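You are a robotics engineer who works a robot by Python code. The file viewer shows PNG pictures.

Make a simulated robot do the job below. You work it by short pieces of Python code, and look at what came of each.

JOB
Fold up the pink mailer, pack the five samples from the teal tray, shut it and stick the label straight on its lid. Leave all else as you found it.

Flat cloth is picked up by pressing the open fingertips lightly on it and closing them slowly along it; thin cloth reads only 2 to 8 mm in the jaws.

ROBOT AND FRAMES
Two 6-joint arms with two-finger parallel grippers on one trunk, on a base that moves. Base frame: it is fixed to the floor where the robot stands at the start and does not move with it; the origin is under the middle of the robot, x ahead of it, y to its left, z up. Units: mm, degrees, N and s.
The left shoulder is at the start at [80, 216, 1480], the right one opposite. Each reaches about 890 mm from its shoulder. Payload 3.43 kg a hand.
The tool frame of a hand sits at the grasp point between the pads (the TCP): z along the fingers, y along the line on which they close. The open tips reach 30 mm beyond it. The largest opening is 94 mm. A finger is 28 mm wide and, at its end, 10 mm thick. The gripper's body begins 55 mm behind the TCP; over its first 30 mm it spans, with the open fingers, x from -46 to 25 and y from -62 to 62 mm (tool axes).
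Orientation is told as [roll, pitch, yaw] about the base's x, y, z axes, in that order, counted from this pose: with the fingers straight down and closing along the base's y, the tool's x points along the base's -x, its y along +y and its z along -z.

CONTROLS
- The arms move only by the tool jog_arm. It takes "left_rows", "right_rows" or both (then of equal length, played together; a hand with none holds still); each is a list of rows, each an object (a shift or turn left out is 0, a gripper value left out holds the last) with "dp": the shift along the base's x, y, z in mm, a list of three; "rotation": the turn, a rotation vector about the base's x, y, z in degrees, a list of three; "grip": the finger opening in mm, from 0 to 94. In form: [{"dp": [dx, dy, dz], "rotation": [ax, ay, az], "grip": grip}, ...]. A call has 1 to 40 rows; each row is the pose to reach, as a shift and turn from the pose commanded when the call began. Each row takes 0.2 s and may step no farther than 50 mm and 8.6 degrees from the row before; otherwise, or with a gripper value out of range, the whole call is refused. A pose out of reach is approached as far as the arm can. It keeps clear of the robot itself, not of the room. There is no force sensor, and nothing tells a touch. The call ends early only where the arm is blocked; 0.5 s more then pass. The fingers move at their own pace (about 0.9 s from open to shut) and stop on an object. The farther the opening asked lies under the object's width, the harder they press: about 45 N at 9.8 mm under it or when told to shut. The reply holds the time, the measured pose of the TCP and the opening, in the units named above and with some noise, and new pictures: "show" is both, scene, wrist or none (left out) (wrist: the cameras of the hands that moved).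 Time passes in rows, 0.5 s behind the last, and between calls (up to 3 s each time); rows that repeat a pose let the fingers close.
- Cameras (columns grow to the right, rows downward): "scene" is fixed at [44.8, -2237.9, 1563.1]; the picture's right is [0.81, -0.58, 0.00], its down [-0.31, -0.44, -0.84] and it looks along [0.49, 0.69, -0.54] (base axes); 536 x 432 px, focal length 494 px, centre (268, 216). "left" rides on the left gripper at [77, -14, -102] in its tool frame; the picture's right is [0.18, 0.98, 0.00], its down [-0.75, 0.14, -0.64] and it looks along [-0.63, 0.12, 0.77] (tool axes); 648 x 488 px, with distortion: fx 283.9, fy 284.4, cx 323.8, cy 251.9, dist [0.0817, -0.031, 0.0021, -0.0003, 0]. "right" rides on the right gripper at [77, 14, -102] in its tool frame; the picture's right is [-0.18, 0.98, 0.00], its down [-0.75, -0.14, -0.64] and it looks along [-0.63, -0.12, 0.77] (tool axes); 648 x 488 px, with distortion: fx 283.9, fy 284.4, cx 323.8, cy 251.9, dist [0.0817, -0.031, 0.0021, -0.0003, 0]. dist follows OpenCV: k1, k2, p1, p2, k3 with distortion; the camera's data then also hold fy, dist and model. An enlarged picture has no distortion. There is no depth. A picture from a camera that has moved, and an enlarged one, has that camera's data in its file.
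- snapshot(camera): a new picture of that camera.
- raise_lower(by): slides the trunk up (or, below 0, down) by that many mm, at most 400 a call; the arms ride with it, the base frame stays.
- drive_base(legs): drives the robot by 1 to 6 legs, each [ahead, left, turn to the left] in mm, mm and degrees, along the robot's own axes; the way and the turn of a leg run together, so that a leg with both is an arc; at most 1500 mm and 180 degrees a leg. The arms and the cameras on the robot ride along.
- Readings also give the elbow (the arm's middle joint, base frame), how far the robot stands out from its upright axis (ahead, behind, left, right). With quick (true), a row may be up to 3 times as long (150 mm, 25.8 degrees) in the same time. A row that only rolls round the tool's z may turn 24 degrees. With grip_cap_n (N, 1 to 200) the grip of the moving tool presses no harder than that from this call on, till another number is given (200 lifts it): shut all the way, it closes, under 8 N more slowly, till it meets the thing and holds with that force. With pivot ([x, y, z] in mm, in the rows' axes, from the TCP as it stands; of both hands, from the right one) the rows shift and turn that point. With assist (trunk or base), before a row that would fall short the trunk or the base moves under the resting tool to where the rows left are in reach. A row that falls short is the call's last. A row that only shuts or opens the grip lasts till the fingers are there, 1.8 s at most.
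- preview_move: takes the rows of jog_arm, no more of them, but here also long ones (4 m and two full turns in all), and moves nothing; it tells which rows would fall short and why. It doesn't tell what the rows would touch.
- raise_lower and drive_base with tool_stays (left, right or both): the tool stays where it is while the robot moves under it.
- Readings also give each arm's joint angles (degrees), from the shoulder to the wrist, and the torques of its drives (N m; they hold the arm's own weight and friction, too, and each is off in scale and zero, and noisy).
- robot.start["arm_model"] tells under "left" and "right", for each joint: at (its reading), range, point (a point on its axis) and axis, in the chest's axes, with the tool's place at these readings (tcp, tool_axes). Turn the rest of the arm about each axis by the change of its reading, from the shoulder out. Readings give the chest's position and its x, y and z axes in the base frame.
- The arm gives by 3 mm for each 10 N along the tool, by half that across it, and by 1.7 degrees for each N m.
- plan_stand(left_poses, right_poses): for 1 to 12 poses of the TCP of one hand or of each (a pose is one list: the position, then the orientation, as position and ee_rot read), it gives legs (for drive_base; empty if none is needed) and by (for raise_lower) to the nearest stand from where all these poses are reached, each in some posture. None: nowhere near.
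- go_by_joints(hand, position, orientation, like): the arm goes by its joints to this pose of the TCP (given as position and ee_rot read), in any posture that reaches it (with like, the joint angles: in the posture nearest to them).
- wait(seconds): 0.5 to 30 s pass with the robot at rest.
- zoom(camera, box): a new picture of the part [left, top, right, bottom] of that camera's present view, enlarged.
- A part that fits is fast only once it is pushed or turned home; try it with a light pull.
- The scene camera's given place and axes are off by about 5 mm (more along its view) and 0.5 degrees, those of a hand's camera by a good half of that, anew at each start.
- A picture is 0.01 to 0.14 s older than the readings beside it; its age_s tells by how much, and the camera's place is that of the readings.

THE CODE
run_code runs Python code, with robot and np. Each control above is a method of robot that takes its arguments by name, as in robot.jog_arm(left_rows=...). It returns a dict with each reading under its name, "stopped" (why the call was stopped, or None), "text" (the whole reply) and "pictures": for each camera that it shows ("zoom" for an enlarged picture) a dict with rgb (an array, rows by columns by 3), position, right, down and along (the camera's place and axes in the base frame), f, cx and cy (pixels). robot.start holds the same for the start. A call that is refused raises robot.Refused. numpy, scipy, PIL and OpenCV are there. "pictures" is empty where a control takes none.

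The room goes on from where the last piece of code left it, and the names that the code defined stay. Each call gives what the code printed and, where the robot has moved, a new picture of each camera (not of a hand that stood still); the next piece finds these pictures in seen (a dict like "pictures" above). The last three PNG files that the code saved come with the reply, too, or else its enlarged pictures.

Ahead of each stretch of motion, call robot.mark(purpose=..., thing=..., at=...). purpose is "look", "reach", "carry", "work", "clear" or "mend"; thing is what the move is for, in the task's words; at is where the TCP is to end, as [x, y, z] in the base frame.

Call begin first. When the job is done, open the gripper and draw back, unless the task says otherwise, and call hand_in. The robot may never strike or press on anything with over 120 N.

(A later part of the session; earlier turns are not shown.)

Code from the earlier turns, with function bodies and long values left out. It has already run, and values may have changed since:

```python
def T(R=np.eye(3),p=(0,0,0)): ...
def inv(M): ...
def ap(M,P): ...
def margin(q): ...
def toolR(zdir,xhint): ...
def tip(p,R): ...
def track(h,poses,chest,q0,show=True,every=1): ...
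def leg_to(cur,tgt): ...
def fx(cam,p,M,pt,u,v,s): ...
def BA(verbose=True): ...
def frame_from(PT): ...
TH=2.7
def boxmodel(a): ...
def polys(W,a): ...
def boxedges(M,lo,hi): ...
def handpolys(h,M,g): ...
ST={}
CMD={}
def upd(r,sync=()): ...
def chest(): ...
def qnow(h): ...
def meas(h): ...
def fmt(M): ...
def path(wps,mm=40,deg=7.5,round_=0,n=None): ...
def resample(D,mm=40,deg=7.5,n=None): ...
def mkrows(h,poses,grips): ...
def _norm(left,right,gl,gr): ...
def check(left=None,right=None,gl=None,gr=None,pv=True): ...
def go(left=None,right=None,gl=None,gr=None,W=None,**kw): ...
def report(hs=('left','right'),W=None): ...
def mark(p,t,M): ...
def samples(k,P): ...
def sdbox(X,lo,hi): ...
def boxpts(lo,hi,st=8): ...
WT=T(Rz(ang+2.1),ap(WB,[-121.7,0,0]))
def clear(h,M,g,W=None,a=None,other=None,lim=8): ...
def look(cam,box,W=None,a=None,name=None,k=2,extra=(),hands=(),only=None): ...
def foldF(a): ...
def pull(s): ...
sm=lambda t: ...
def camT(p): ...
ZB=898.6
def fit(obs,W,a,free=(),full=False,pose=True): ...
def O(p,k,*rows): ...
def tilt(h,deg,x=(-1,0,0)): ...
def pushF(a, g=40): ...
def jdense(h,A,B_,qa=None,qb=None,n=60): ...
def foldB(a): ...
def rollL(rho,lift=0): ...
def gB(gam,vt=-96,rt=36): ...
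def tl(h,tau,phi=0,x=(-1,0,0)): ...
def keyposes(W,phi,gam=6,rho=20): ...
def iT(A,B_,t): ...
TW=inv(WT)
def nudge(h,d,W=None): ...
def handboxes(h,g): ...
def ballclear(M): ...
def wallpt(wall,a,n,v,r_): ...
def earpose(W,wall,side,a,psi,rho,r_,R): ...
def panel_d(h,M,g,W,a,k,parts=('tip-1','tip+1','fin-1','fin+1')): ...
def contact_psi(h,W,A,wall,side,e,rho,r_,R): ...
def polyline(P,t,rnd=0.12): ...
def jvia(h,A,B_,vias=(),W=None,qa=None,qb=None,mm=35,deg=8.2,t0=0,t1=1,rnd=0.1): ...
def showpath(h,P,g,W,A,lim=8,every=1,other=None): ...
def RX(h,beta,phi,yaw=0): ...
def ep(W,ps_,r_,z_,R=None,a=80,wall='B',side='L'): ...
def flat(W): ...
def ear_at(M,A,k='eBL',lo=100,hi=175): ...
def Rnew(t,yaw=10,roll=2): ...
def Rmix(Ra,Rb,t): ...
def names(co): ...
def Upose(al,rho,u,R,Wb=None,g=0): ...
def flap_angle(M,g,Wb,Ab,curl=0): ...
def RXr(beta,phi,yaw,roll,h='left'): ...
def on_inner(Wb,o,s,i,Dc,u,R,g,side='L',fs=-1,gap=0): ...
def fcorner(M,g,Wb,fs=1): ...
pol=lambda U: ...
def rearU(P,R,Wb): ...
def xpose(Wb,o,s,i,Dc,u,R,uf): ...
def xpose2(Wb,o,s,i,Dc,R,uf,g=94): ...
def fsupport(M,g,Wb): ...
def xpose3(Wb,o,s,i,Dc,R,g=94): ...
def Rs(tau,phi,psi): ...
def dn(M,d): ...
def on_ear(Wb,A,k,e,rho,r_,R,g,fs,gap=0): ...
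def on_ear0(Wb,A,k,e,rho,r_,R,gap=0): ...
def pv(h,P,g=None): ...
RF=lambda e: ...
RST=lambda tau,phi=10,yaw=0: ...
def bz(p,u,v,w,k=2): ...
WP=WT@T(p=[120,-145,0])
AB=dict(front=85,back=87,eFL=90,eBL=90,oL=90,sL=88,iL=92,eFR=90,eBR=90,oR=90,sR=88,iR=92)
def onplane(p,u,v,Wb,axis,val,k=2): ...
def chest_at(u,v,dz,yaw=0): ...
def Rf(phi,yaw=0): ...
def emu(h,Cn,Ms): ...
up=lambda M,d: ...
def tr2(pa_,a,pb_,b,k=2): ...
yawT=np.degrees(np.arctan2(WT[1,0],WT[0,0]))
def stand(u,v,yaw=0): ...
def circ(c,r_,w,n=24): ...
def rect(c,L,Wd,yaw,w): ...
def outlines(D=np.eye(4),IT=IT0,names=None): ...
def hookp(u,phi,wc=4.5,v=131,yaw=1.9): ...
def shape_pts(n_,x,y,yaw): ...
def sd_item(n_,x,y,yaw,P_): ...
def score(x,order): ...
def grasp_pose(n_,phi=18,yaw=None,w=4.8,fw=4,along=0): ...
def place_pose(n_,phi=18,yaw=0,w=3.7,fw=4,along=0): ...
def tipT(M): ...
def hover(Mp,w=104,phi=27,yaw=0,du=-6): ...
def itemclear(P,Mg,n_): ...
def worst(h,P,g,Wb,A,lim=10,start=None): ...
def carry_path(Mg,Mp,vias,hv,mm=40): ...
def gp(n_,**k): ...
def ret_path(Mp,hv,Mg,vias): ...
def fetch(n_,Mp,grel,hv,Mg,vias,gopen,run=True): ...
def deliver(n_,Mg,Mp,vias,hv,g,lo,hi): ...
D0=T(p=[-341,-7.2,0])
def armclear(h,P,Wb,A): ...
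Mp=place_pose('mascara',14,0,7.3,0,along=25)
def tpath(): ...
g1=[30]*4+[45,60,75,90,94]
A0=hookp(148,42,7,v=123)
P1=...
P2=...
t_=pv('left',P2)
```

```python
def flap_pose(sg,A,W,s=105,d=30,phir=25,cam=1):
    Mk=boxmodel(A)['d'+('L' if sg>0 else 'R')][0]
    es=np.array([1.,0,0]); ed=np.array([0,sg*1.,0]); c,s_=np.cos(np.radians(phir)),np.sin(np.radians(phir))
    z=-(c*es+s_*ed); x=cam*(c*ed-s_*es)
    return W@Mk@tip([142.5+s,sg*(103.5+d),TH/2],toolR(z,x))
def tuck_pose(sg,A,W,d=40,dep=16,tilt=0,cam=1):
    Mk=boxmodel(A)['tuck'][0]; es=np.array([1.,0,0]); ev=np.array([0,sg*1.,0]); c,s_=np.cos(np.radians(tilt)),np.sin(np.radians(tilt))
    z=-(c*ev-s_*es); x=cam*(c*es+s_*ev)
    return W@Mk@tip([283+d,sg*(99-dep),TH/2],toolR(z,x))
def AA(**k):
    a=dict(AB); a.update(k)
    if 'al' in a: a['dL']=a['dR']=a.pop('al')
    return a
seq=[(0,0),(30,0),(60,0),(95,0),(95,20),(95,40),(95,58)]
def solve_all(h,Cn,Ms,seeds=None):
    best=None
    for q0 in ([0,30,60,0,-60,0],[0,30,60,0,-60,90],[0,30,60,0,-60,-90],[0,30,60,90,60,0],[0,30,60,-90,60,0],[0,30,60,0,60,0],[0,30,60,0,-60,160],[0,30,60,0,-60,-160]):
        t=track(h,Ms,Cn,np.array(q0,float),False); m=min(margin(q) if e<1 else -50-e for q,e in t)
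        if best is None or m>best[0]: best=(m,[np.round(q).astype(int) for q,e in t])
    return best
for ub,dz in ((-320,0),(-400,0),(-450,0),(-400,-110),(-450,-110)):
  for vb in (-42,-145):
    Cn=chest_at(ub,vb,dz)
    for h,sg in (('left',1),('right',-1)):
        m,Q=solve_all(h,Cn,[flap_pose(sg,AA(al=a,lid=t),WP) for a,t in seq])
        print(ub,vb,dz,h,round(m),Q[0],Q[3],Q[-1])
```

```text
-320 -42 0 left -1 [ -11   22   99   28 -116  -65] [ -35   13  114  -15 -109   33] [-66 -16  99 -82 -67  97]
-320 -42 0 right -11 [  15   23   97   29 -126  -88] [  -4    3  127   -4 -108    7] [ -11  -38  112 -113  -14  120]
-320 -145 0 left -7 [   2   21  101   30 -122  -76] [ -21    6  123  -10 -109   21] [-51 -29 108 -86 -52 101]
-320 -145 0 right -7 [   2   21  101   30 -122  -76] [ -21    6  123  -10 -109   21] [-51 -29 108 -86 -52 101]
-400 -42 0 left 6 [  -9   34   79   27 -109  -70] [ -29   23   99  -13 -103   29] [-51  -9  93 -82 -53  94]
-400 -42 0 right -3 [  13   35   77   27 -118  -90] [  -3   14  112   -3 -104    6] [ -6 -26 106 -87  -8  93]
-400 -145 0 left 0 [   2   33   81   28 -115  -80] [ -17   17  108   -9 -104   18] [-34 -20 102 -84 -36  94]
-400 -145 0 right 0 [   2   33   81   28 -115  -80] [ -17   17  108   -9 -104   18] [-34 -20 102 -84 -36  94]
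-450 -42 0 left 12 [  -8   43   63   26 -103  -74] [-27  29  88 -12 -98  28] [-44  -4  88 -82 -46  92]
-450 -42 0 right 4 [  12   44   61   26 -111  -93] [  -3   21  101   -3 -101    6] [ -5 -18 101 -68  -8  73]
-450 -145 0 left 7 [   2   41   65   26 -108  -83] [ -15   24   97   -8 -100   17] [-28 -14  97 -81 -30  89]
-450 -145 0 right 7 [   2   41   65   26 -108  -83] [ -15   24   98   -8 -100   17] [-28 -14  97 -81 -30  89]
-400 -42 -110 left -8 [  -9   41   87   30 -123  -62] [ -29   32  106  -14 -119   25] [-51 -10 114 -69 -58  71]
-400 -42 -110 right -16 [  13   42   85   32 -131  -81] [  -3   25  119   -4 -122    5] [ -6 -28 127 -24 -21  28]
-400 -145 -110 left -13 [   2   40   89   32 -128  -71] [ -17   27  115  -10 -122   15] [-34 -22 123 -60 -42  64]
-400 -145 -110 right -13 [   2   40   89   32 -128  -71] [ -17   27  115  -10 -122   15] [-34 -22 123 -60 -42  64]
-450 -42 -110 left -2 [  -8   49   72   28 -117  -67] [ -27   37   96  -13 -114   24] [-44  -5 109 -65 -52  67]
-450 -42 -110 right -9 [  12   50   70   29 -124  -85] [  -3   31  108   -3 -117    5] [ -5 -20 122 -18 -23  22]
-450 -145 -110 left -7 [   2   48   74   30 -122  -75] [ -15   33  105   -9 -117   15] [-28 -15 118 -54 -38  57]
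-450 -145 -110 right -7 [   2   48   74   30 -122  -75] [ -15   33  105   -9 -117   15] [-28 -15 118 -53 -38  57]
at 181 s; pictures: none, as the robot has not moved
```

```python
print('start stood at bench',ap(TW,[0,0,ZB]), 'now',ap(TW,ST['chest position']))
def lid_press(A,W,s=85,v=-30,phi=8,yaw=0,pre=0):
    Mk=W@boxmodel(A)['lid'][0]; X=ap(Mk,[142.5+s,v,pre]); n=-Mk[:3,2]
    R_=W[:3,:3]@Rf(phi,yaw); c=[ap(T(R_),[a,b,0]) for a in(-12,12) for b in (-8,8)]
    c=min(c,key=lambda x:x@n); c=c-(c@R_[:,1])*R_[:,1]*(abs(R_[:,1]@n)<0.05)
    return tip(X-c,R_)
tq=[(58,0),(58,30),(58,60),(60,90),(64,97),(71,97)]
for th,be in tq:
    A=AA(al=90,lid=th,tuck=be); X=ap(boxmodel(A)['tuck'][0],[348.5,0,0]); print(th,be,'tuck tip',X, clear('left',tuck_pose(1,A,WP,cam=-1),2.7,WP,A,lim=6))
print('front top inner',ap(boxmodel(AB)['front'][0],[-142.5,0,TH]))
for ub,vb in ((-450,-145),(-470,-145),(-470,-110),(-490,-145)):
    Cn=chest_at(ub,vb,0)
    for h,sg in (('left',1),('right',-1)):
        Ms=[dn(flap_pose(sg,AB,WP),-35)]+[flap_pose(sg,AA(al=a,lid=t),WP) for a,t in seq]+[dn(flap_pose(sg,AA(al=90,lid=58),WP),-30)]
        m,Q=solve_all(h,Cn,Ms); print(ub,vb,h,round(m),Q[0],Q[-1])
    m,Q=solve_all('left',Cn,[tuck_pose(1,AA(al=90,lid=t,tuck=b),WP,cam=-1) for t,b in tq]); print('  tuck',round(m),Q[0],Q[-1])
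    m,Q=solve_all('right',Cn,[lid_press(AA(lid=t),WP) for t in (58,75,93)]); print('  press',round(m),Q[0],Q[-1])
```

```text
start stood at bench [-562.9   419.76    0.  ] now [-321.05  -38.14  471.2 ]
58 0 tuck tip [-92.76   0.   191.52] {'tip-1/tuck': -0.0, 'fin-1/tuck': 4.8, 'tip+1/tuck': 0.0, 'fin+1/tuck': 4.8}
58 30 tuck tip [-105.01    0.    159.89] {'tip-1/tuck': -0.0, 'fin-1/tuck': 4.8, 'tip+1/tuck': 0.0, 'fin+1/tuck': 4.8}
58 60 tuck tip [-99.81   0.   126.38] {'tip-1/tuck': 0.0, 'fin-1/tuck': 4.8, 'tip+1/tuck': -0.0, 'fin+1/tuck': 4.8}
60 90 tuck tip [-79.42   0.    94.58] {'tip-1/tuck': -0.0, 'fin-1/tuck': 4.8, 'tip+1/tuck': 0.0, 'fin+1/tuck': 4.8, 'tip-1/dL': 2.8, 'fin-1/dL': 0.1}
64 97 tuck tip [-73.46   0.    80.14] {'tip-1/tuck': -0.0, 'fin-1/tuck': 4.8, 'tip+1/tuck': 0.0, 'fin+1/tuck': 4.8, 'tip-1/dL': -0.5, 'fin-1/dL': 0.1}
71 97 tuck tip [-73.31   0.    61.97] {'tip+1/front': 1.5, 'fin+1/front': 1.5, 'tip-1/tuck': 0.0, 'fin-1/tuck': 4.8, 'tip+1/tuck': -0.0, 'fin+1/tuck': 4.8, 'tip-1/eFL': 3.9, 'fin-1/eFL': -3.2, 'tip+1/eFL': 4.5, 'fin+1/eFL': 1.1, 'tip-1/dL': -0.5, 'fin-1/dL': 0.2, 'fin-1/oL': -4.7, 'fin+1/oL': -0.6, 'tip-1/sL': 0.2, 'fin-1/sL': -4.3, 'tip+1/sL': 0.7, 'fin+1/sL': 0.1, 'tip-1/iL': 0.2, 'fin-1/iL': -2.9, 'tip+1/iL': 0.7, 'fin+1/iL': 0.1}
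front top inner [-76.34   0.    72.2 ]
-450 -145 left 2 [   2   43   69   27 -113  -80] [-26 -15 104 -70 -27  73]
-450 -145 right 2 [   2   43   69   27 -113  -80] [-26 -15 104 -70 -27  73]
  tuck 11 [ 14  13  73 -91 104  31] [  14   21   43  -96  102 -101]
  press 12 [ -21   28   83   -3 -103   20] [-22  24  81  -3 -97  21]
-470 -145 left 5 [   2   47   62   27 -110  -82] [-24 -12 102 -68 -26  70]
-470 -145 right 5 [   2   47   62   27 -110  -82] [-24 -13 102 -68 -26  70]
  tuck 12 [ 13  16  68 -91 103  29] [  13   27   33  -97  101 -106]
  press 14 [ -21   31   78   -3 -101   20] [-21  27  76  -3 -95  21]
-470 -110 left 7 [  -2   47   62   27 -108  -79] [-30 -10  99 -72 -32  74]
-470 -110 right 4 [   5   47   61   27 -111  -85] [-17 -14 103 -62 -19  63]
  tuck 16 [  9  15  70 -91  99  30] [   9   25   37  -94   98 -104]
  press 13 [ -17   29   81   -2 -102   16] [-17  25  79  -2 -96  17]
-490 -145 left 9 [   2   51   53   26 -106  -84] [-23 -10  99 -66 -24  68]
-490 -145 right 9 [   2   51   53   26 -106  -84] [-22 -10  99 -66 -24  68]
  tuck -54 [ 13  20  62 -92 102  27] [  12   39   10  -98   99 -116]
  press 16 [-20  34  73  -3 -99  19] [-20  30  70  -3 -93  20]
at 181 s; pictures: none, as the robot has not moved
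```

```python
def back(M,d): return M@T(p=[0,0,-d])
UB,VB=-470,-120
Cn=chest_at(UB,VB,0)
for h,sg in (('left',1),('right',-1)):
    print(h,emu(h,Cn,[back(flap_pose(sg,AB,WP),36),flap_pose(sg,AA(al=95),WP),flap_pose(sg,AA(al=95,lid=30),WP),flap_pose(sg,AA(al=90,lid=58),WP),back(flap_pose(sg,AA(al=90,lid=58),WP),30)]))
ML=chest()@inv(Cn)@back(flap_pose(1,AB,WP),40); print(tipT(ML))
P=path([CMD['left'],up(back(CMD['left'],14),12),ML],mm=35,deg=8,round_=14)
print(len(P),worst('left',P,94,WP,AB,lim=40),armclear('left',P,WP,AB),pv('left',P)); check(left=P,pv=False)
```

```text
left ['[   1   47   61   26 -109  -82]ok', '[-17  27  91  -9 -98  20]ok', '[-24   2 109 -24 -64  31]ok', '[-29 -10  94 -80 -29  84]ok', '[-32 -14  99 -80 -32  84]ok']
right ['[   5   47   60   26 -111  -86]ok', '[-12  26  94  -6 -99  14]ok', '[-17  -1 112 -17 -62  24]ok', '[-19 -13  97 -78 -19  80]ok', '[-21 -18 101 -78 -22  82]ok']
[351.8   85.86 103.08]
13 {'fin-1/bench': 32.1, 'fin+1/bench': 32.6, 'cam/bench': 31.8} 69.4 every row is in reach
left 13 rows; margin 6 maxstep [ 1.  4. 12.  7.  8. 11.] err 0.0 end [   1.   47.   61.   27. -109.  -81.]
at 181 s; pictures: scene
```

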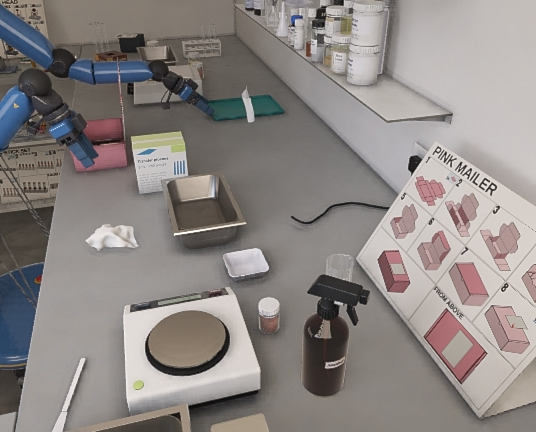

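```python
mark('clear','teal tray',ML)
go(left=P,gl=[94,94,80,65,50,36,30],grip_cap_n=200,W=WT)
mark('reach','dust flaps of the pink mailer',back(flap_pose(1,AB,WP),40))
r=robot.raise_lower(by=110); upd(r,('left','right')); print(r['stopped'])
print({k:v for k,v in r.items() if 'base' in k})
```

```text
left tip [355.   85.9 103.2] z [-0.05 -0.42 -0.91] | meas-cmd [ 3.3 -0.1  0.2] [ 0.2  0.1 -0.2] gap 30.1 q [0.8, 47.5, 0.0, 60.4, 26.4, -109.4, -81.7] tau [2.29, 17.61, 0.47, 7.29, 0.27, 0.3, -0.23]
t 183.6 chest [68.6, -513.4, 1369.8]
None
{}
at 186 s; pictures: scene, right, left
```

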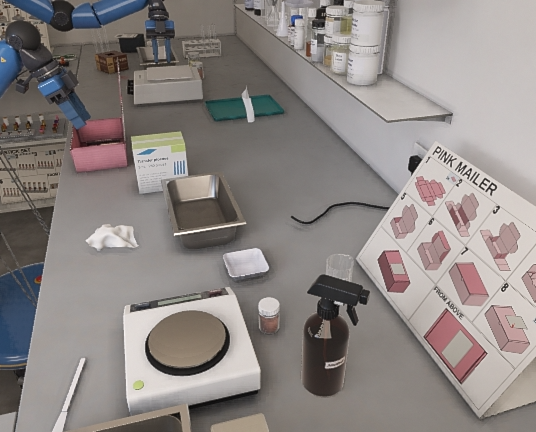

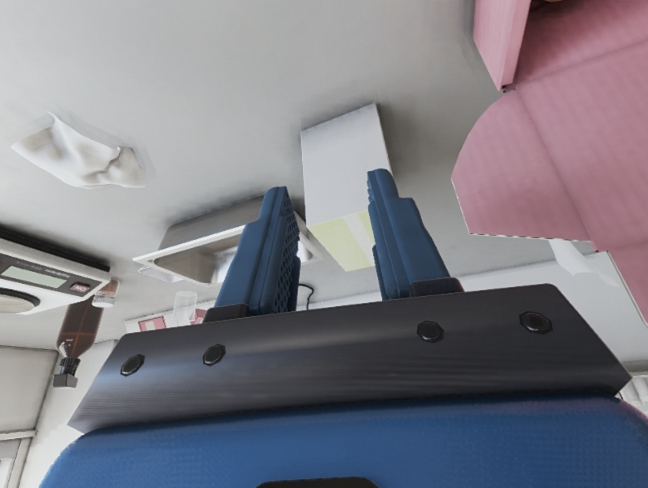

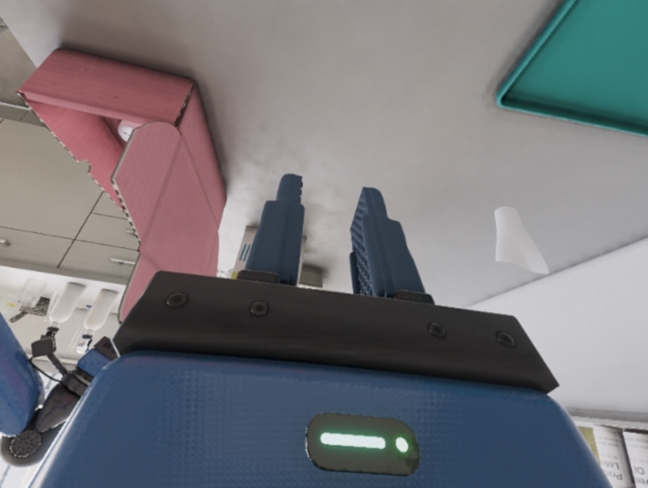

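```python
pr1=look('right',[420,0,648,330],WP,AB,name='a.png',only=['dR','lid','tuck','oR','back'])
pl1=look('left',[10,30,260,300],WP,AB,name='b.png',only=['dL','lid','tuck','oL','back','front'])
ps1=look('scene',[60,65,140,180],WP,AB,name='c.png',only=['dR','lid','tuck','oR','back','front','sL','sR'])
```

```text
at 186 s; pictures: a.png, b.png, c.png
```

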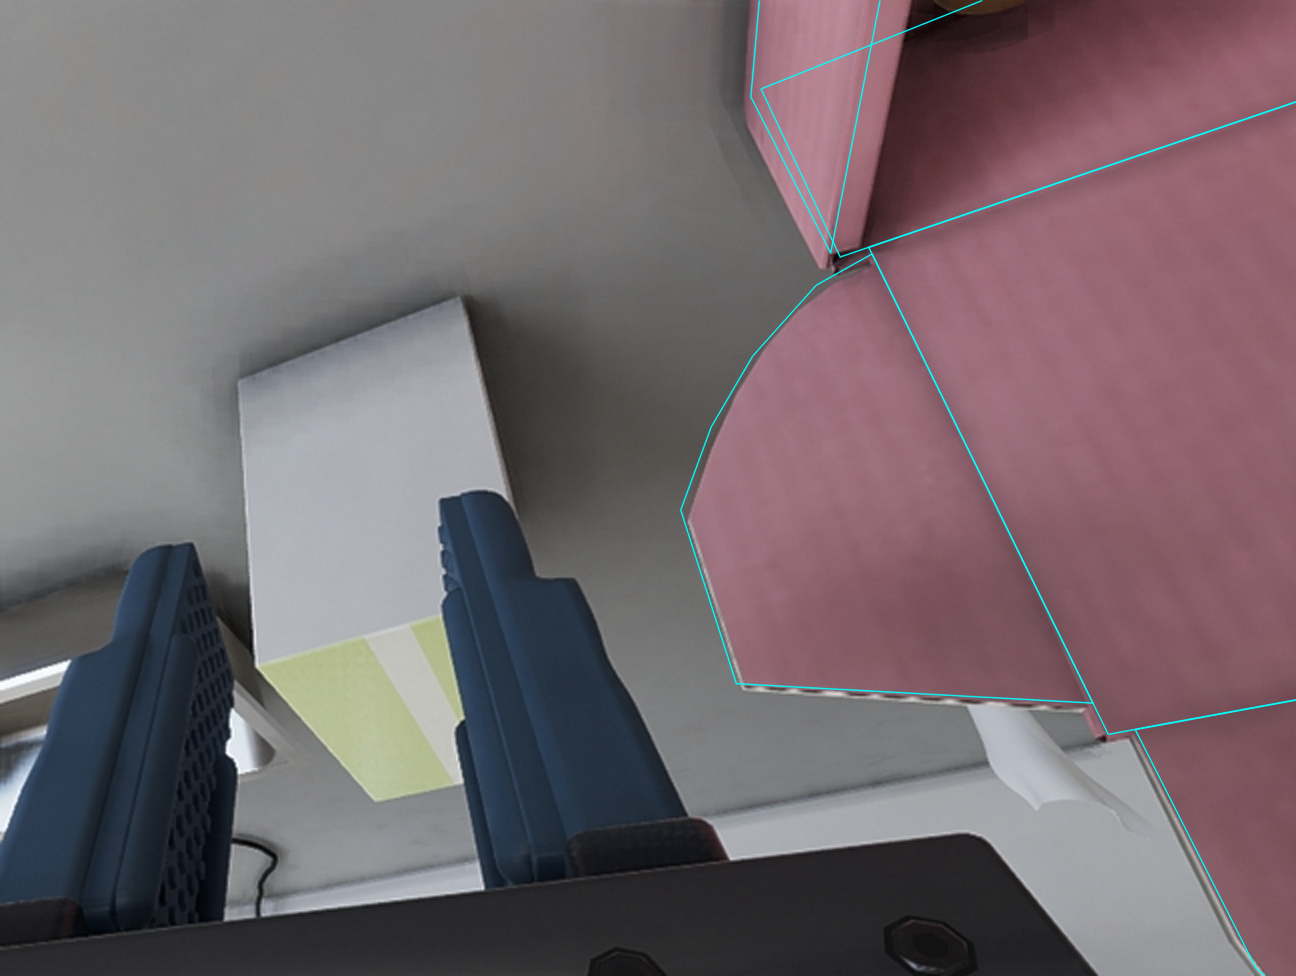

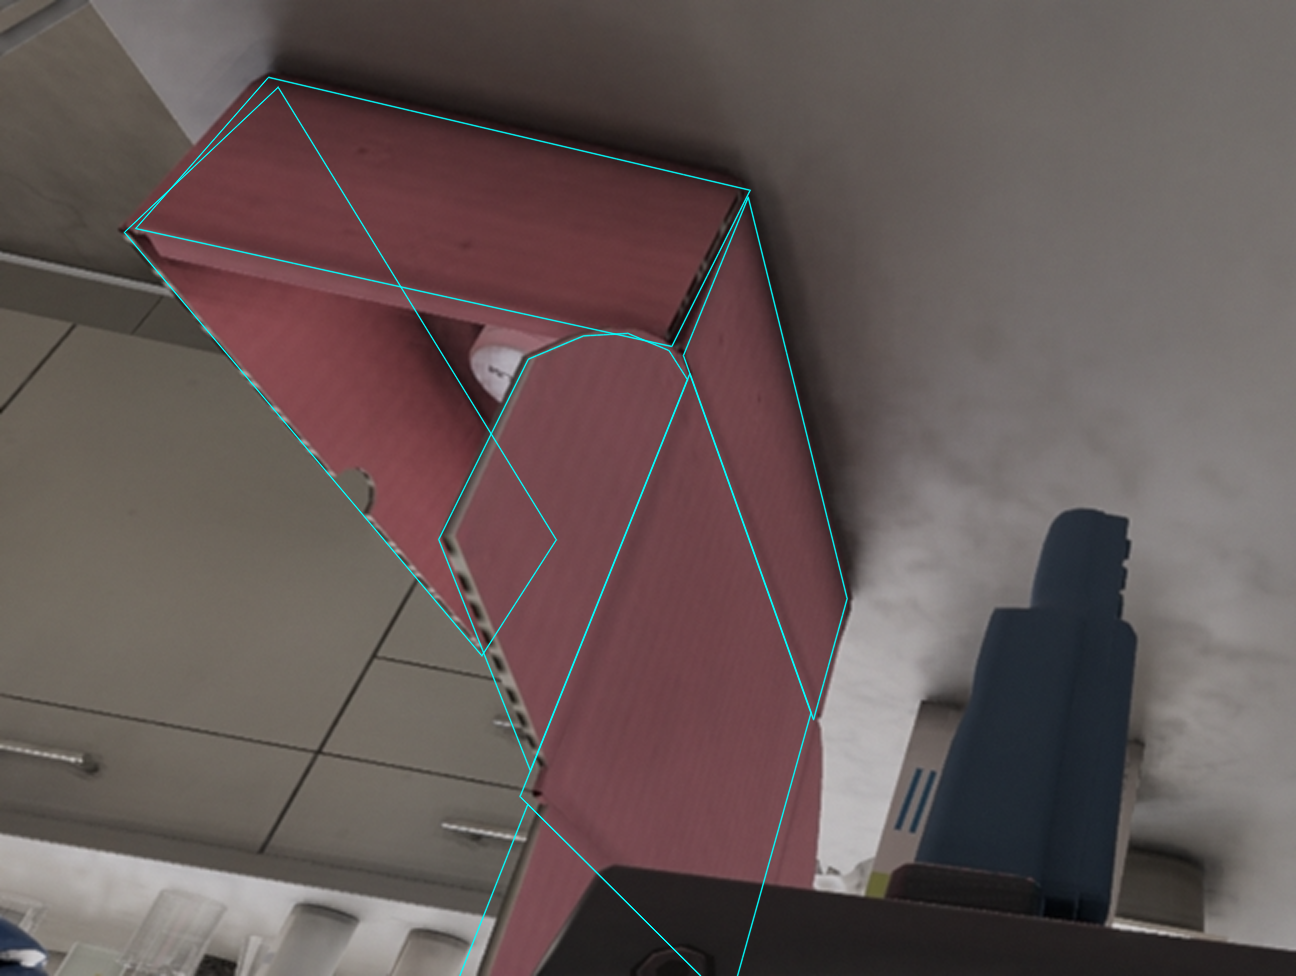

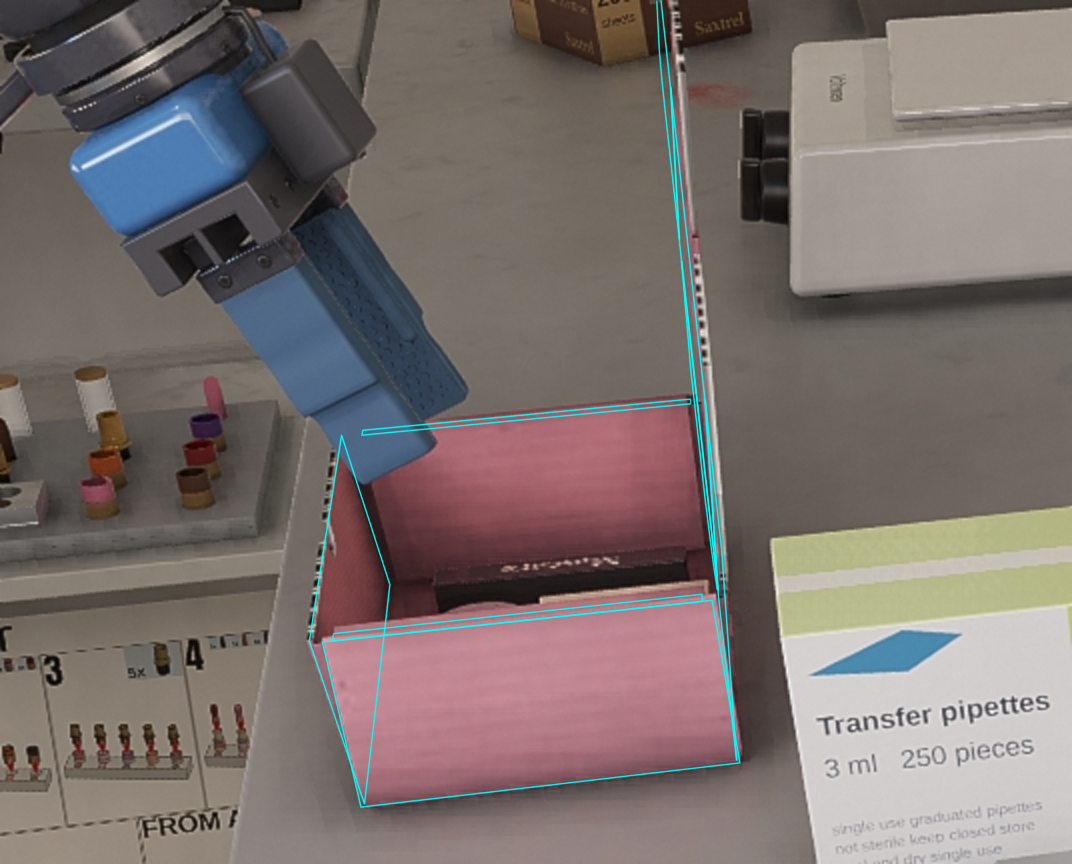

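```python
obs=O(pr1,2,(742,686,'dR',(255,-166)),(688,520,'dR',(205,-166)),(1087,706,'dR',(276,-103.5)),(1101,737,'lid',(283,-103.5)),(1133,735,'lid',(283,-99)),(872,262,'dR',(145,-103.5)),(822,268,'oR',(72.7,-184,0)))+\
O(pl1,2,(452,538,'dL',(255,166,0)),(530,360,'dL',(205,166,0)),(545,766,'dL',(276,103.5,0)),(541,795,'lid',(283,103.5,0)),(140,228,'oL',(-72.7,184,0)),(668,343,'oL',(72.7,184,0)),(122,230,'front',(-142.5,110.3,0)),(270,76,'oL',(-72.7,113,0)),(742,190,'oL',(72.7,113,0)))+\
O(ps1,2,(311,642,'front',(-142.5,-110.3,1.35)),(323,641,'oR',(-72.7,-184,0)),(712,601,'oR',(72.7,-184,0)),(361,806,'oR',(-72.7,-113,0)),(739,763,'oR',(72.7,-113,0)),(696,237,'lid',(283,-103.5,1.35)),(707,365,'dR',(255,-166,1.35)))
W1,A1=fit(obs,WP,AB,['back','lid','front','dL','dR'])
W1,A1=fit(obs,WP,AB,['back','lid','front'])
print(ap(TW,W1[:3,3]))
m=boxmodel(A1)
def onpanel(p,u,v,W,A,k,zz):
    Mk=W@boxmodel(A)[k][0]; return onplane(p,u,v,Mk,2,zz)
for u,v in ((742,686),(688,520),(1087,706),(1101,737),(1133,735),(872,262),(1240,940)): print(onpanel(pr1,u,v,W1,A1,'lid',TH))
```

```text
shift [ 0.72 -0.25  0.41 -0.    0.   -0.  ] {'back': np.float64(85.4), 'lid': np.float64(1.2), 'front': np.float64(84.7), 'dL': np.float64(1.9), 'dR': np.float64(-0.5)} res mm [1.9 2.  0.8 0.9 1.  0.6 3.1 1.2 1.2 2.2 1.1 2.7 0.7 1.6 1.4 3.2 0.6 1.8 1.7 2.  2.1 2.4 2.2]
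shift [ 0.67 -0.45  0.59  0.    0.   -0.  ] {'back': np.float64(86.2), 'lid': np.float64(-0.1), 'front': np.float64(84.6)} res mm [1.7 2.  0.9 1.  0.9 1.4 2.9 0.7 2.3 1.8 1.4 2.8 0.5 2.1 1.6 2.9 0.8 2.2 2.1 2.4 2.4 2.3 2.3]
[ 120.67 -145.45    0.  ]
[ 254.35 -164.72    2.7 ]
[ 206.51 -164.91    2.7 ]
[ 275.32 -103.48    2.7 ]
[ 282.31 -103.61    2.7 ]
[283.11 -98.48   2.7 ]
[ 146.16 -103.94    2.7 ]
[324.65 -97.67   2.7 ]
at 186 s; pictures: none, as the robot has not moved
```

```python
WP=W1; AB.update({k:float(A1[k]) for k in('back','lid','front')})
pr2=look('right',[540,220,648,420],WP,AB,name='a.png',only=['dR','lid','tuck'])
def basepose():
    C=chest(); return [C[0,3],C[1,3],np.degrees(np.arctan2(C[1,0],C[0,0]))]
lg=leg_to(basepose(),stand(UB,VB)); print(basepose(),lg)
r=robot.drive_base(legs=[lg],tool_stays='right'); upd(r,('left',)); print(r['stopped']); report(('left','right'),WT); print(ap(TW,ST['chest position']),basepose()[2]-yawT)
pl2=look('left',[180,60,460,330],WP,AB,name='b.png',only=['dL','lid','tuck','oL'],hands=('left',))
```

```text
[np.float64(67.8), np.float64(-513.9), np.float64(-20.37766290723316)] [-148.5068099167828, -81.25671223555632, 0.1260797809513079]
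None
left tip [205.3   5.4 214.2] z [-0.05 -0.42 -0.91] | meas-cmd [0. 0. 0.] [0. 0. 0.] gap 30.1 q [0.9, 47.5, 0.0, 60.5, 26.4, -109.5, -81.6] tau [2.48, 17.77, 0.42, 7.15, 0.33, 0.2, -0.33]
right tip [ 112.6 -382.   196.5] z [ 0.41 -0.07 -0.91] | meas-cmd [ 1.1 -0.9  1.3] [-0.  -0.   0.1] gap 37.3 q [4.1, 15.7, 0.0, 112.5, -2.6, -104.0, 5.5] tau [1.13, 11.47, -1.03, 7.12, 0.15, 0.68, 0.03]
t 189.7 chest [-97.9, -540.6, 1479.5]
[-467.62 -121.31  580.9 ] 0.0026833661669662945
at 190 s; pictures: scene, left, a.png, b.png
```

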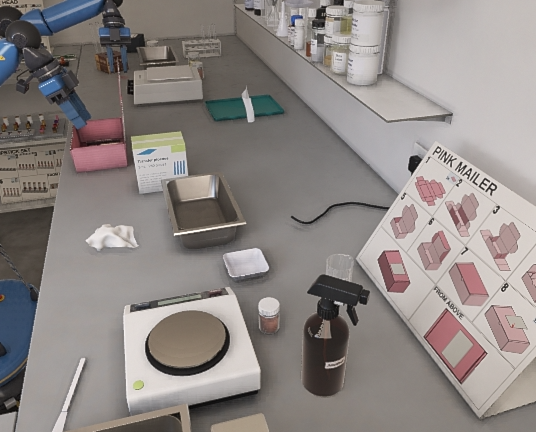

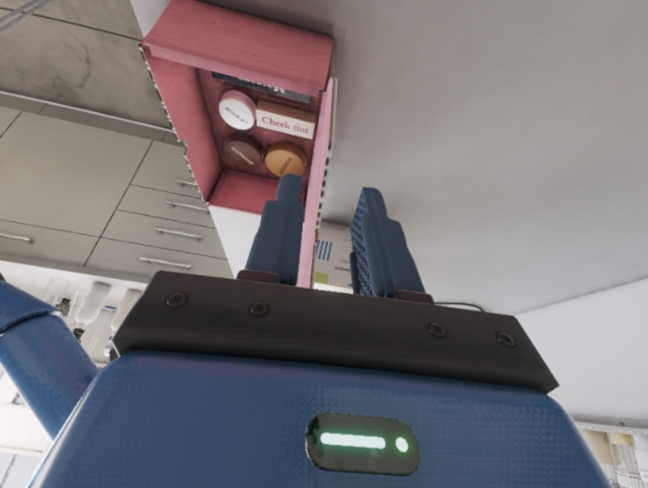

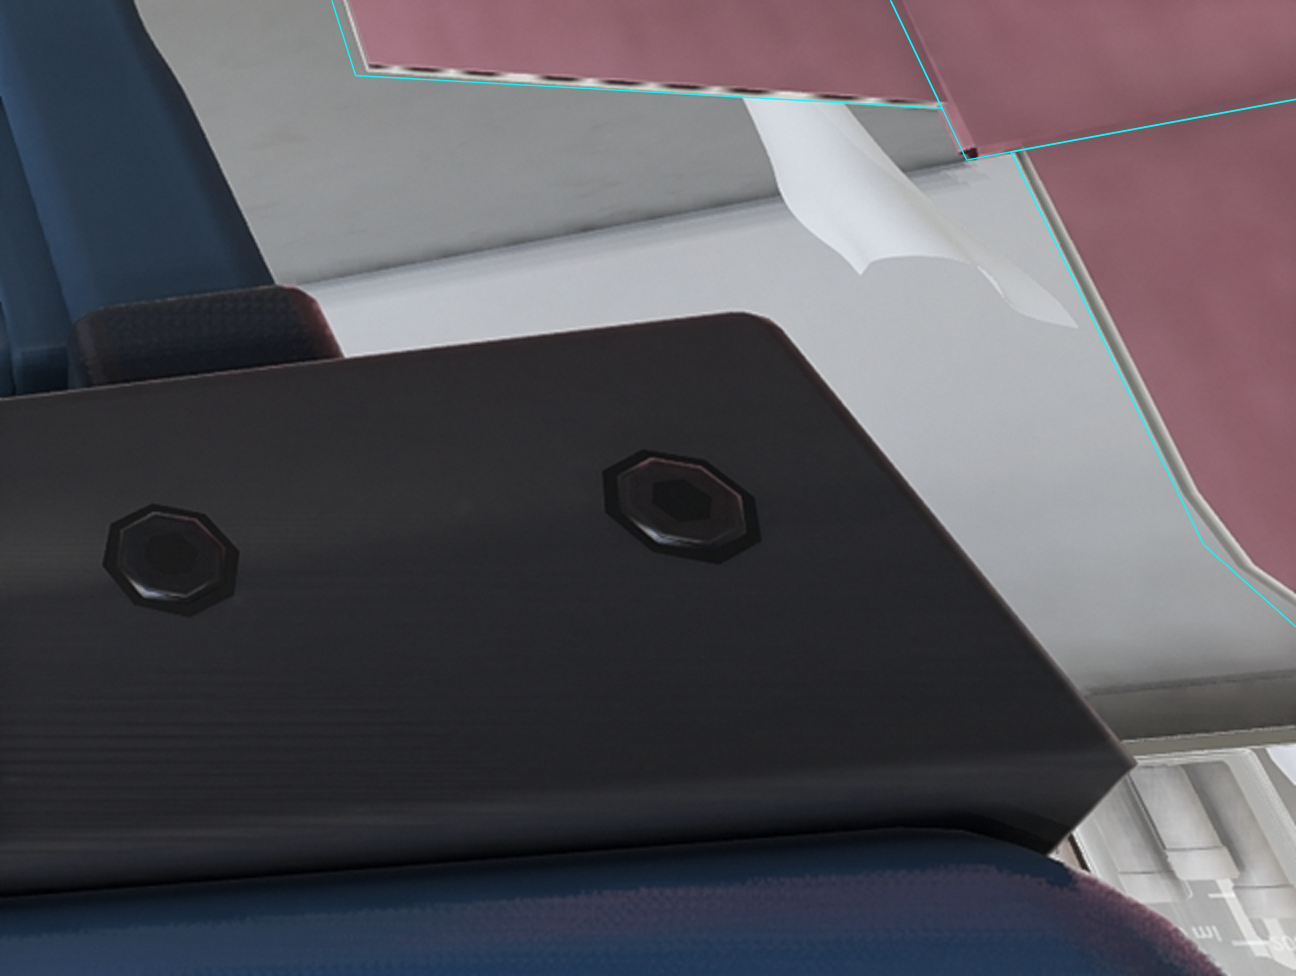

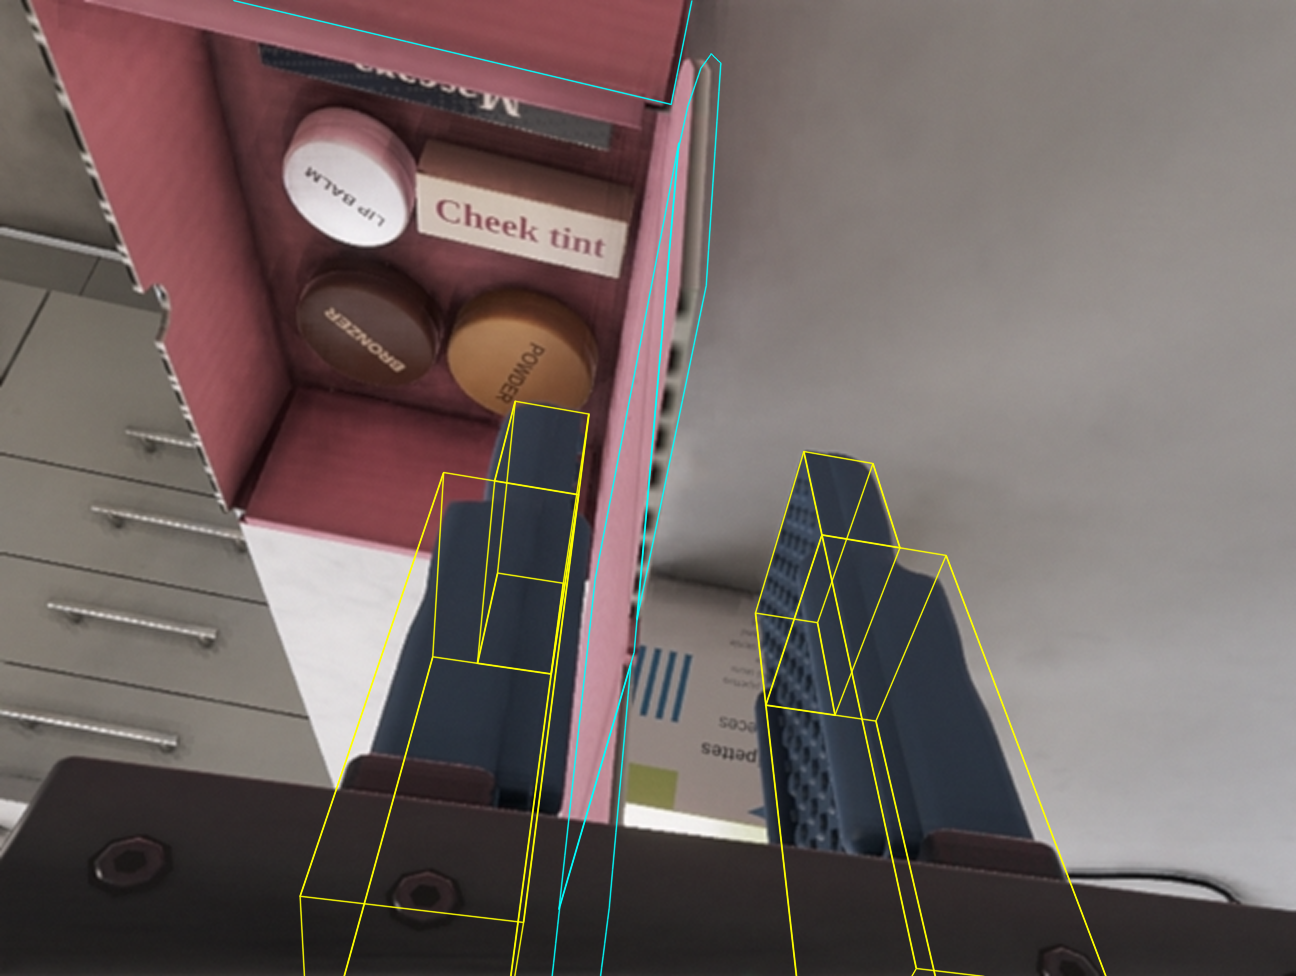

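```python
ob2=O(pl2,2,(690,290,'dL',(255,166,1.35)),(700,62,'dL',(205,166,1.35)),(637,620,'dL',(276,103.5,1.35)),(632,655,'lid',(283,103.5,1.35)))
W2,A2=fit(obs+ob2*2,WP,AB,['back','lid','front','dL','dR'])
FL=flap_pose(1,A2,W2); FR=flap_pose(-1,A2,W2); print(tipT(FL),tipT(FR))
PR=path([CMD['right'],tip(ap(WT,[165,-335,220]),iT(CMD['right'],FR,0.62)[:3,:3]),back(FR,38),back(FR,8)],mm=35,deg=8.2,round_=14)+[FR]
PL=path([CMD['left'],back(FL,8)],mm=18,deg=8)+[FL]
showpath('right',PR,30,W2,A2,lim=14); print(len(PR),len(PL)); check(left=[CMD['left']]*(len(PR)-len(PL))+PL,right=PR)
```

```text
shift [-0.04 -0.04 -0.17  0.   -0.   -0.  ] {'back': np.float64(85.9), 'lid': np.float64(0.5), 'front': np.float64(84.7), 'dL': np.float64(2.5), 'dR': np.float64(-0.8)} res mm [2.1 2.2 0.7 0.8 1.2 1.2 3.  2.5 0.5 2.1 1.3 2.6 0.6 1.8 1.3 3.  0.4 1.8 1.7 2.1 2.  2.7 2.3 0.8 1.6 0.2 0.7 0.8 1.6 0.2 0.7]
[201.65 -11.41 177.04] [ 205.35 -278.36  176.92]
0 [  -3. -230.  198.] {}
1 [   4. -224.  201.] {}
2 [  11. -218.  204.] {}
3 [  17. -213.  207.] {}
4 [  24. -207.  210.] {}
5 [  30. -201.  213.] {}
6 [  36. -196.  216.] {}
7 [  42. -191.  219.] {}
8 [  50. -183.  219.] {}
9 [  58. -175.  217.] {}
10 [  67. -167.  215.] {}
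11 [  75. -159.  213.] {}
12 [  84. -151.  211.] {}
13 [  84. -137.  184.] {'tip-1/dR': 13.6, 'tip+1/dR': 13.7}
14 [  84. -133.  177.] {'tip-1/dR': 13.6, 'fin-1/dR': 13.9, 'tip+1/dR': 13.7, 'fin+1/dR': 13.9}
15 3
left 15 rows; margin 5 maxstep [1. 1. 1. 0. 2. 1.] err 0.0 end [  -1.   45.   59.   26. -104.  -79.]
right 15 rows; margin 3 maxstep [1. 4. 8. 4. 4. 8.] err 0.0 end [   4.   47.   54.   26. -106.  -88.]
every row is in reach
at 190 s; pictures: scene
```

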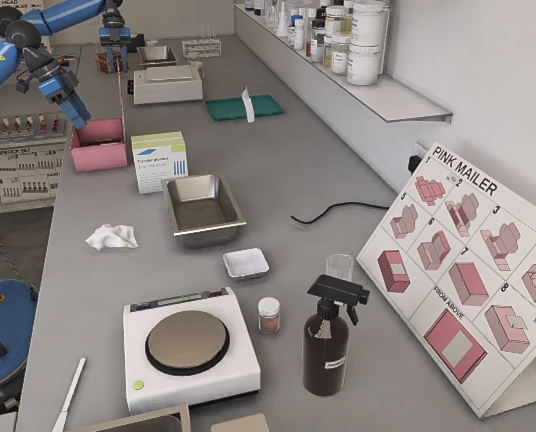

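```python
WP=W2; AB.update({k:float(A2[k]) for k in('back','lid','front','dL','dR')})
mark('reach','dust flaps of the pink mailer',FR)
r=go(left=[CMD['left']]*(len(PR)-len(PL))+PL,right=PR,gl=[30],gr=[30],grip_cap_n=200,W=WP)
pl3=look('left',[220,60,440,300],WP,AB,name='a.png',only=['dL','lid'],hands=('left',))
pr3=look('right',[210,60,430,300],WP,AB,name='b.png',only=['dR','lid'],hands=('right',))
```

```text
left tip [ 81.2 135.7 177. ] z [-0.04 -0.42 -0.91] | meas-cmd [-0.8  2.2 -0. ] [ 0.1 -0.1 -0.2] gap 30.1 q [-0.7, 44.8, 0.0, 58.9, 25.7, -104.2, -79.5] tau [2.34, 16.85, 0.3, 7.8, 0.32, 0.2, -0.21]
right tip [  82.7 -134.4  178.7] z [-0.07  0.42 -0.9 ] | meas-cmd [-0.9 -0.9  1.8] [0.  0.1 0.1] gap 29.4 q [4.0, 47.8, 0.0, 53.5, 25.6, -105.9, -88.5] tau [0.86, 20.1, -0.93, 7.55, 0.62, 0.16, 0.06]
t 193.1 chest [-99.7, -539.8, 1479.4]
at 193 s; pictures: scene, right, left, a.png, b.png
```

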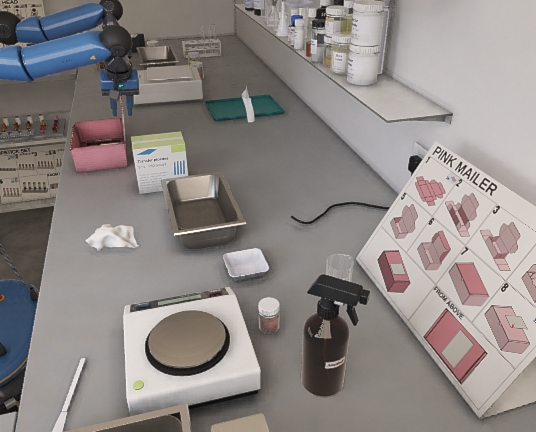

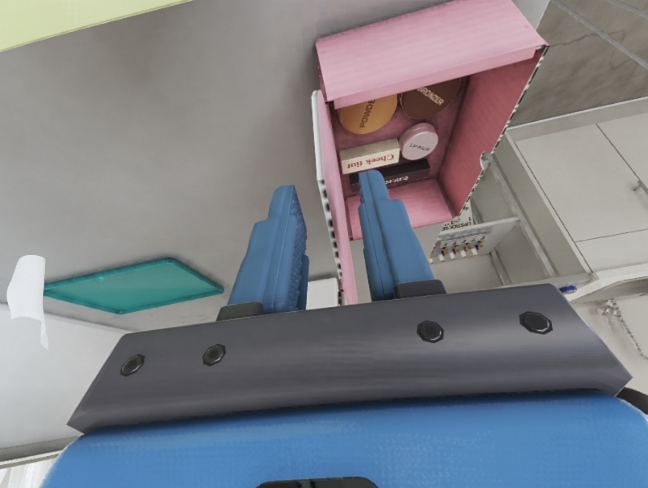

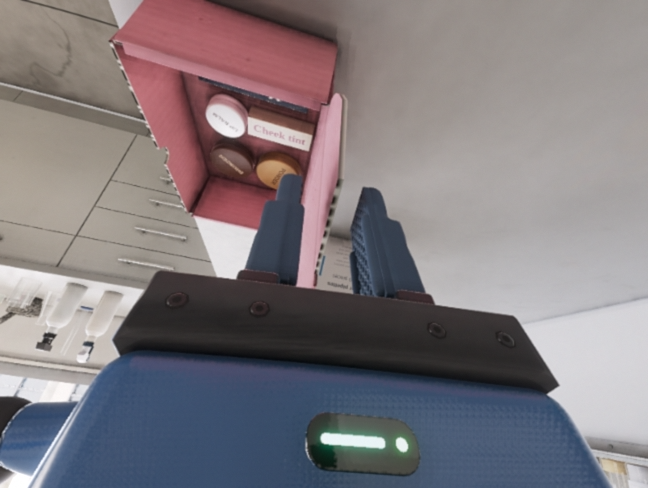

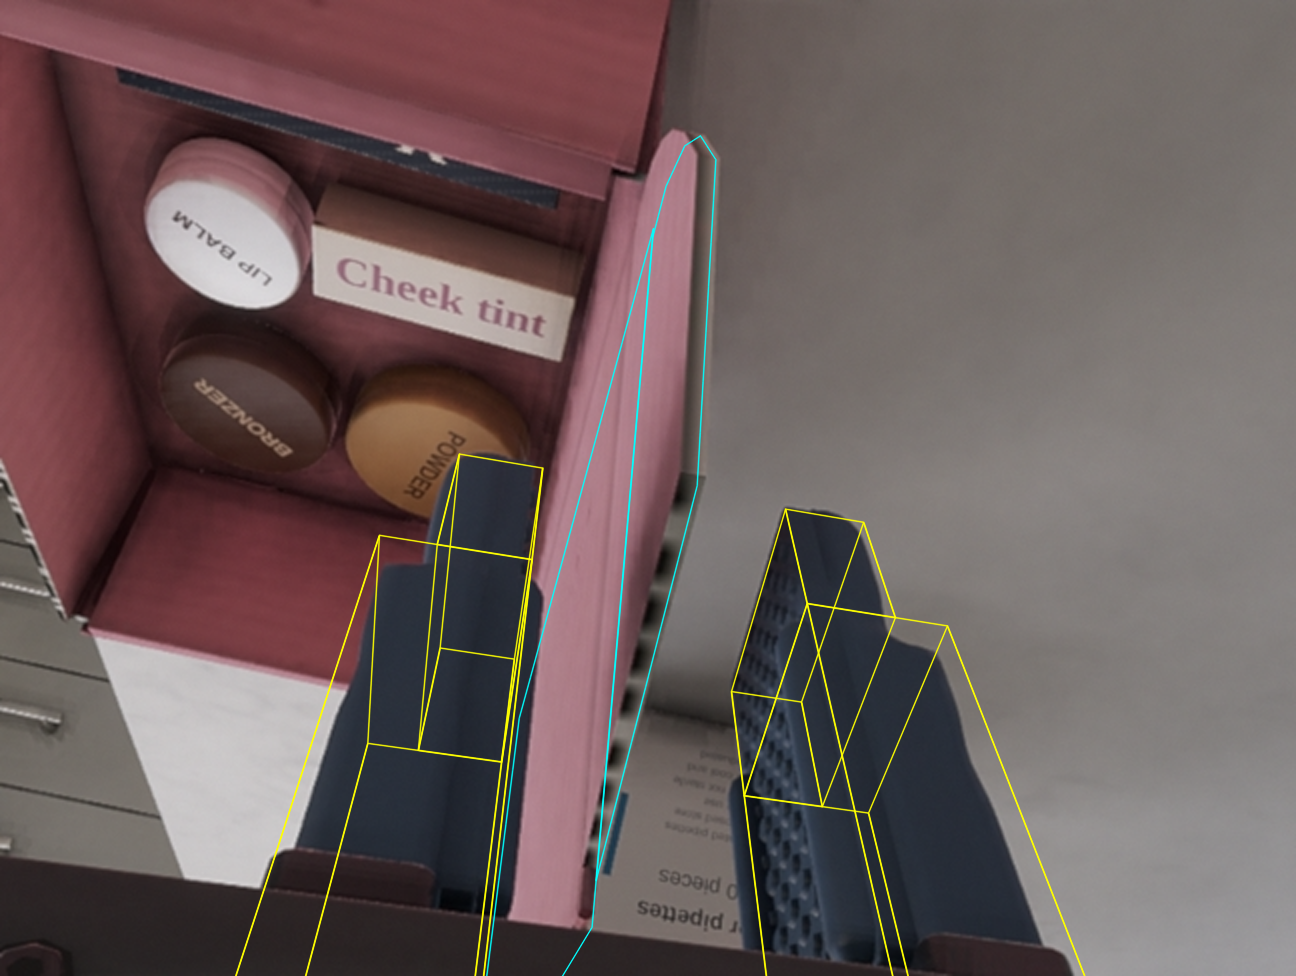

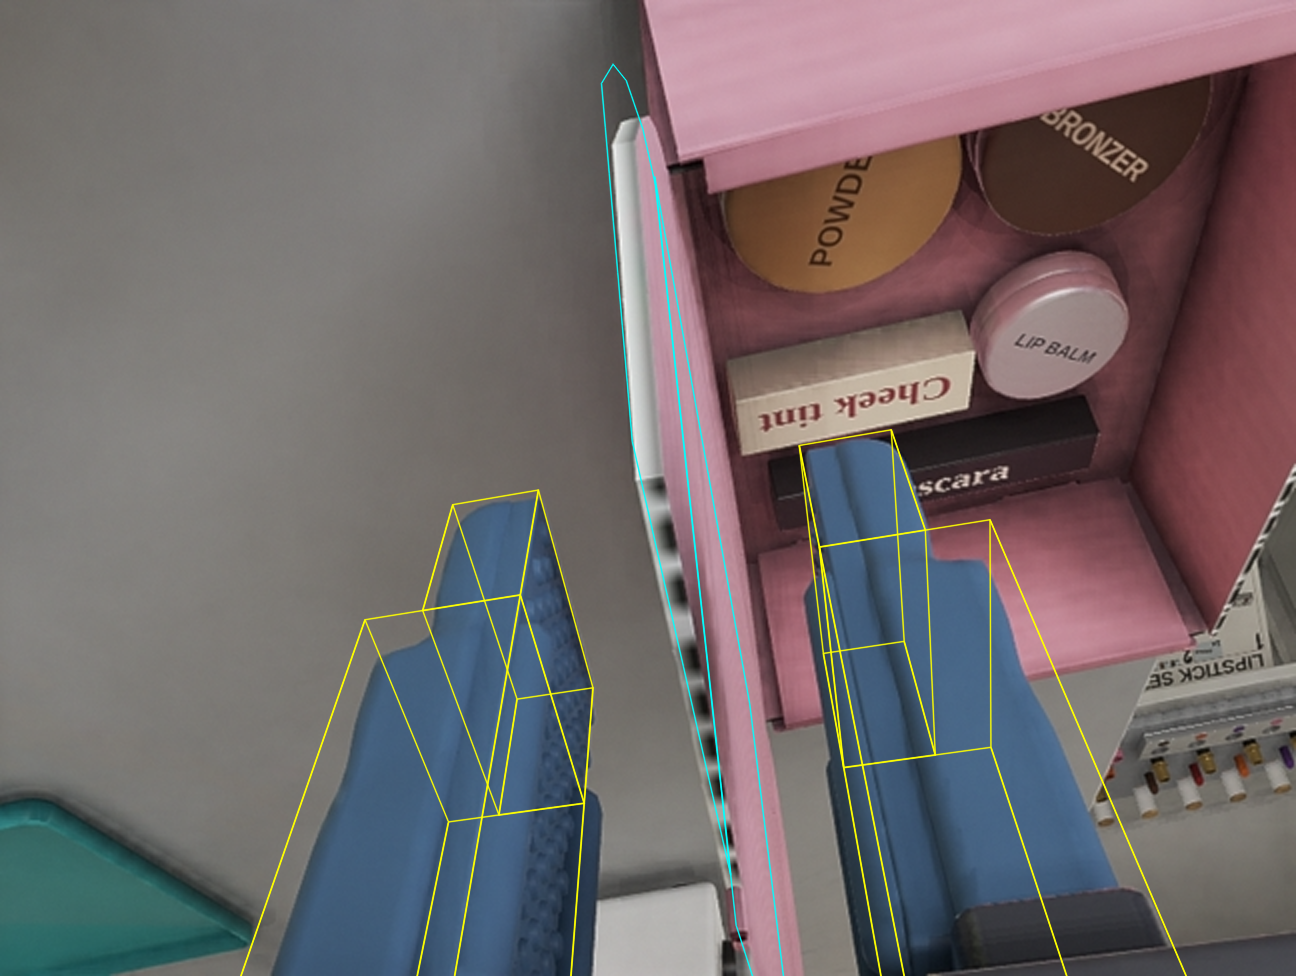

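```python
oL=O(pl3,2,(690,478,'dL',(254.5,165,1.35)),(706,152,'dL',(206,165,1.35)),(638,172,'oL',(72.7,184,0)),(605,198,'sL',(69,190.5,0)),(70,617,'front',(-142.5,-110.3,1.35)),(588,918,'lid',(283,103.5,1.35)))
oR=O(pr3,2,(650,480,'dR',(254.5,-165,1.35)),(626,140,'dR',(206,-165,1.35)),(672,165,'oR',(72.7,-184,0)),(710,192,'sR',(69,-190.5,0)),(1215,633,'front',(-142.5,110.3,1.35)),(738,938,'lid',(283,-103.5,1.35)),(787,728,'sL',(69,190.5,0)))
WL_,AL_=fit(oL,WP,AB,['dL'],full=True)
WR_,AR_=fit(oR,WP,AB,['dR'],full=True)
W3,A3=fit(oL+oR,WP,AB,['dL','dR','lid'])
for h,sg,W_,A_ in(('left',1,WL_,AL_),('right',-1,WR_,AR_),('left',1,W3,A3),('right',-1,W3,A3)):
    Mk=W_@boxmodel(A_)['d'+h[0].upper()][0]; M=inv(Mk)@meas(h); print(h,'tip in flap frame s,d,n',ap(M,[0,0,30])*[1,sg,1]-[142.5,103.5,1.35],'y axis',M[:3,1])
```

```text
shift [-1.21  0.78  0.35  0.61  0.13 -3.02] {'dL': np.float64(1.7)} res mm [0.4 1.5 1.9 1.1 0.8 0.9]
shift [-1.42  8.16  0.88  0.96 -0.26  1.31] {'dR': np.float64(0.6)} res mm [0.7 1.  1.5 1.9 1.2 1.1 1.1]
shift [-1.09  4.09  0.52 -0.   -0.   -0.  ] {'dL': np.float64(2.0), 'dR': np.float64(1.0), 'lid': np.float64(0.2)} res mm [2.6 2.6 4.8 2.7 3.3 0.5 0.5 0.8 4.5 3.  2.9 0.4 5.7]
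left tip in flap frame s,d,n [106.78  32.84  -0.37] y axis [ 0.  0. -1.]
right tip in flap frame s,d,n [107.38  37.38   0.34] y axis [ 0.01 -0.01  1.  ]
left tip in flap frame s,d,n [105.06  27.37  -0.6 ] y axis [ 0.01 -0.   -1.  ]
right tip in flap frame s,d,n [106.67  35.78   0.78] y axis [-0.   -0.02  1.  ]
at 193 s; pictures: none, as the robot has not moved
```

```python
SD={'left':(105.5,31.5),'right':(105.5,33.0)}
def fp(h,A,W=np.eye(4)): return flap_pose(1 if h=='left' else -1,A,W,*SD[h])
WH={h:CMD[h]@inv(fp(h,AB)) for h in SD}
for h in SD: print(h,ap(inv(WP),WH[h][:3,3]))
def flaprows(ts): 
    o={}
    for h,k in(('left','dL'),('right','dR')):
        o[h]=[fp(h,AA(**{k:AB[k]+(94-AB[k])*t}),WH[h]) for t in ts]
    return o
ts=np.r_[0.04,np.linspace(0.11,0.95,11),1]
o=flaprows(ts); check(left=o['left'],right=o['right'])
for i in (3,7,12):
    A=AA(al=94*ts[i]); print({k:v for k,v in clear('left',o['left'][i],2.7,WP,A,other=(o['right'][i],3),lim=15).items() if 'dL' not in k},{k:v for k,v in clear('right',o['right'][i],2.7,WP,A,lim=15).items() if 'dR' not in k})
```

```text
left [ 0.03 -1.5  -0.5 ]
right [-0.07  3.   -0.5 ]
left 13 rows; margin 11 maxstep [2. 3. 6. 4. 1. 8.] err 0.0 end [-17.  28.  91.  -8. -99.  19.]
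right 13 rows; margin 9 maxstep [2. 3. 7. 4. 1. 9.] err 0.0 end [-12.  26.  94.  -6. -99.  13.]
every row is in reach
{} {}
{} {}
{} {}
at 193 s; pictures: scene
```

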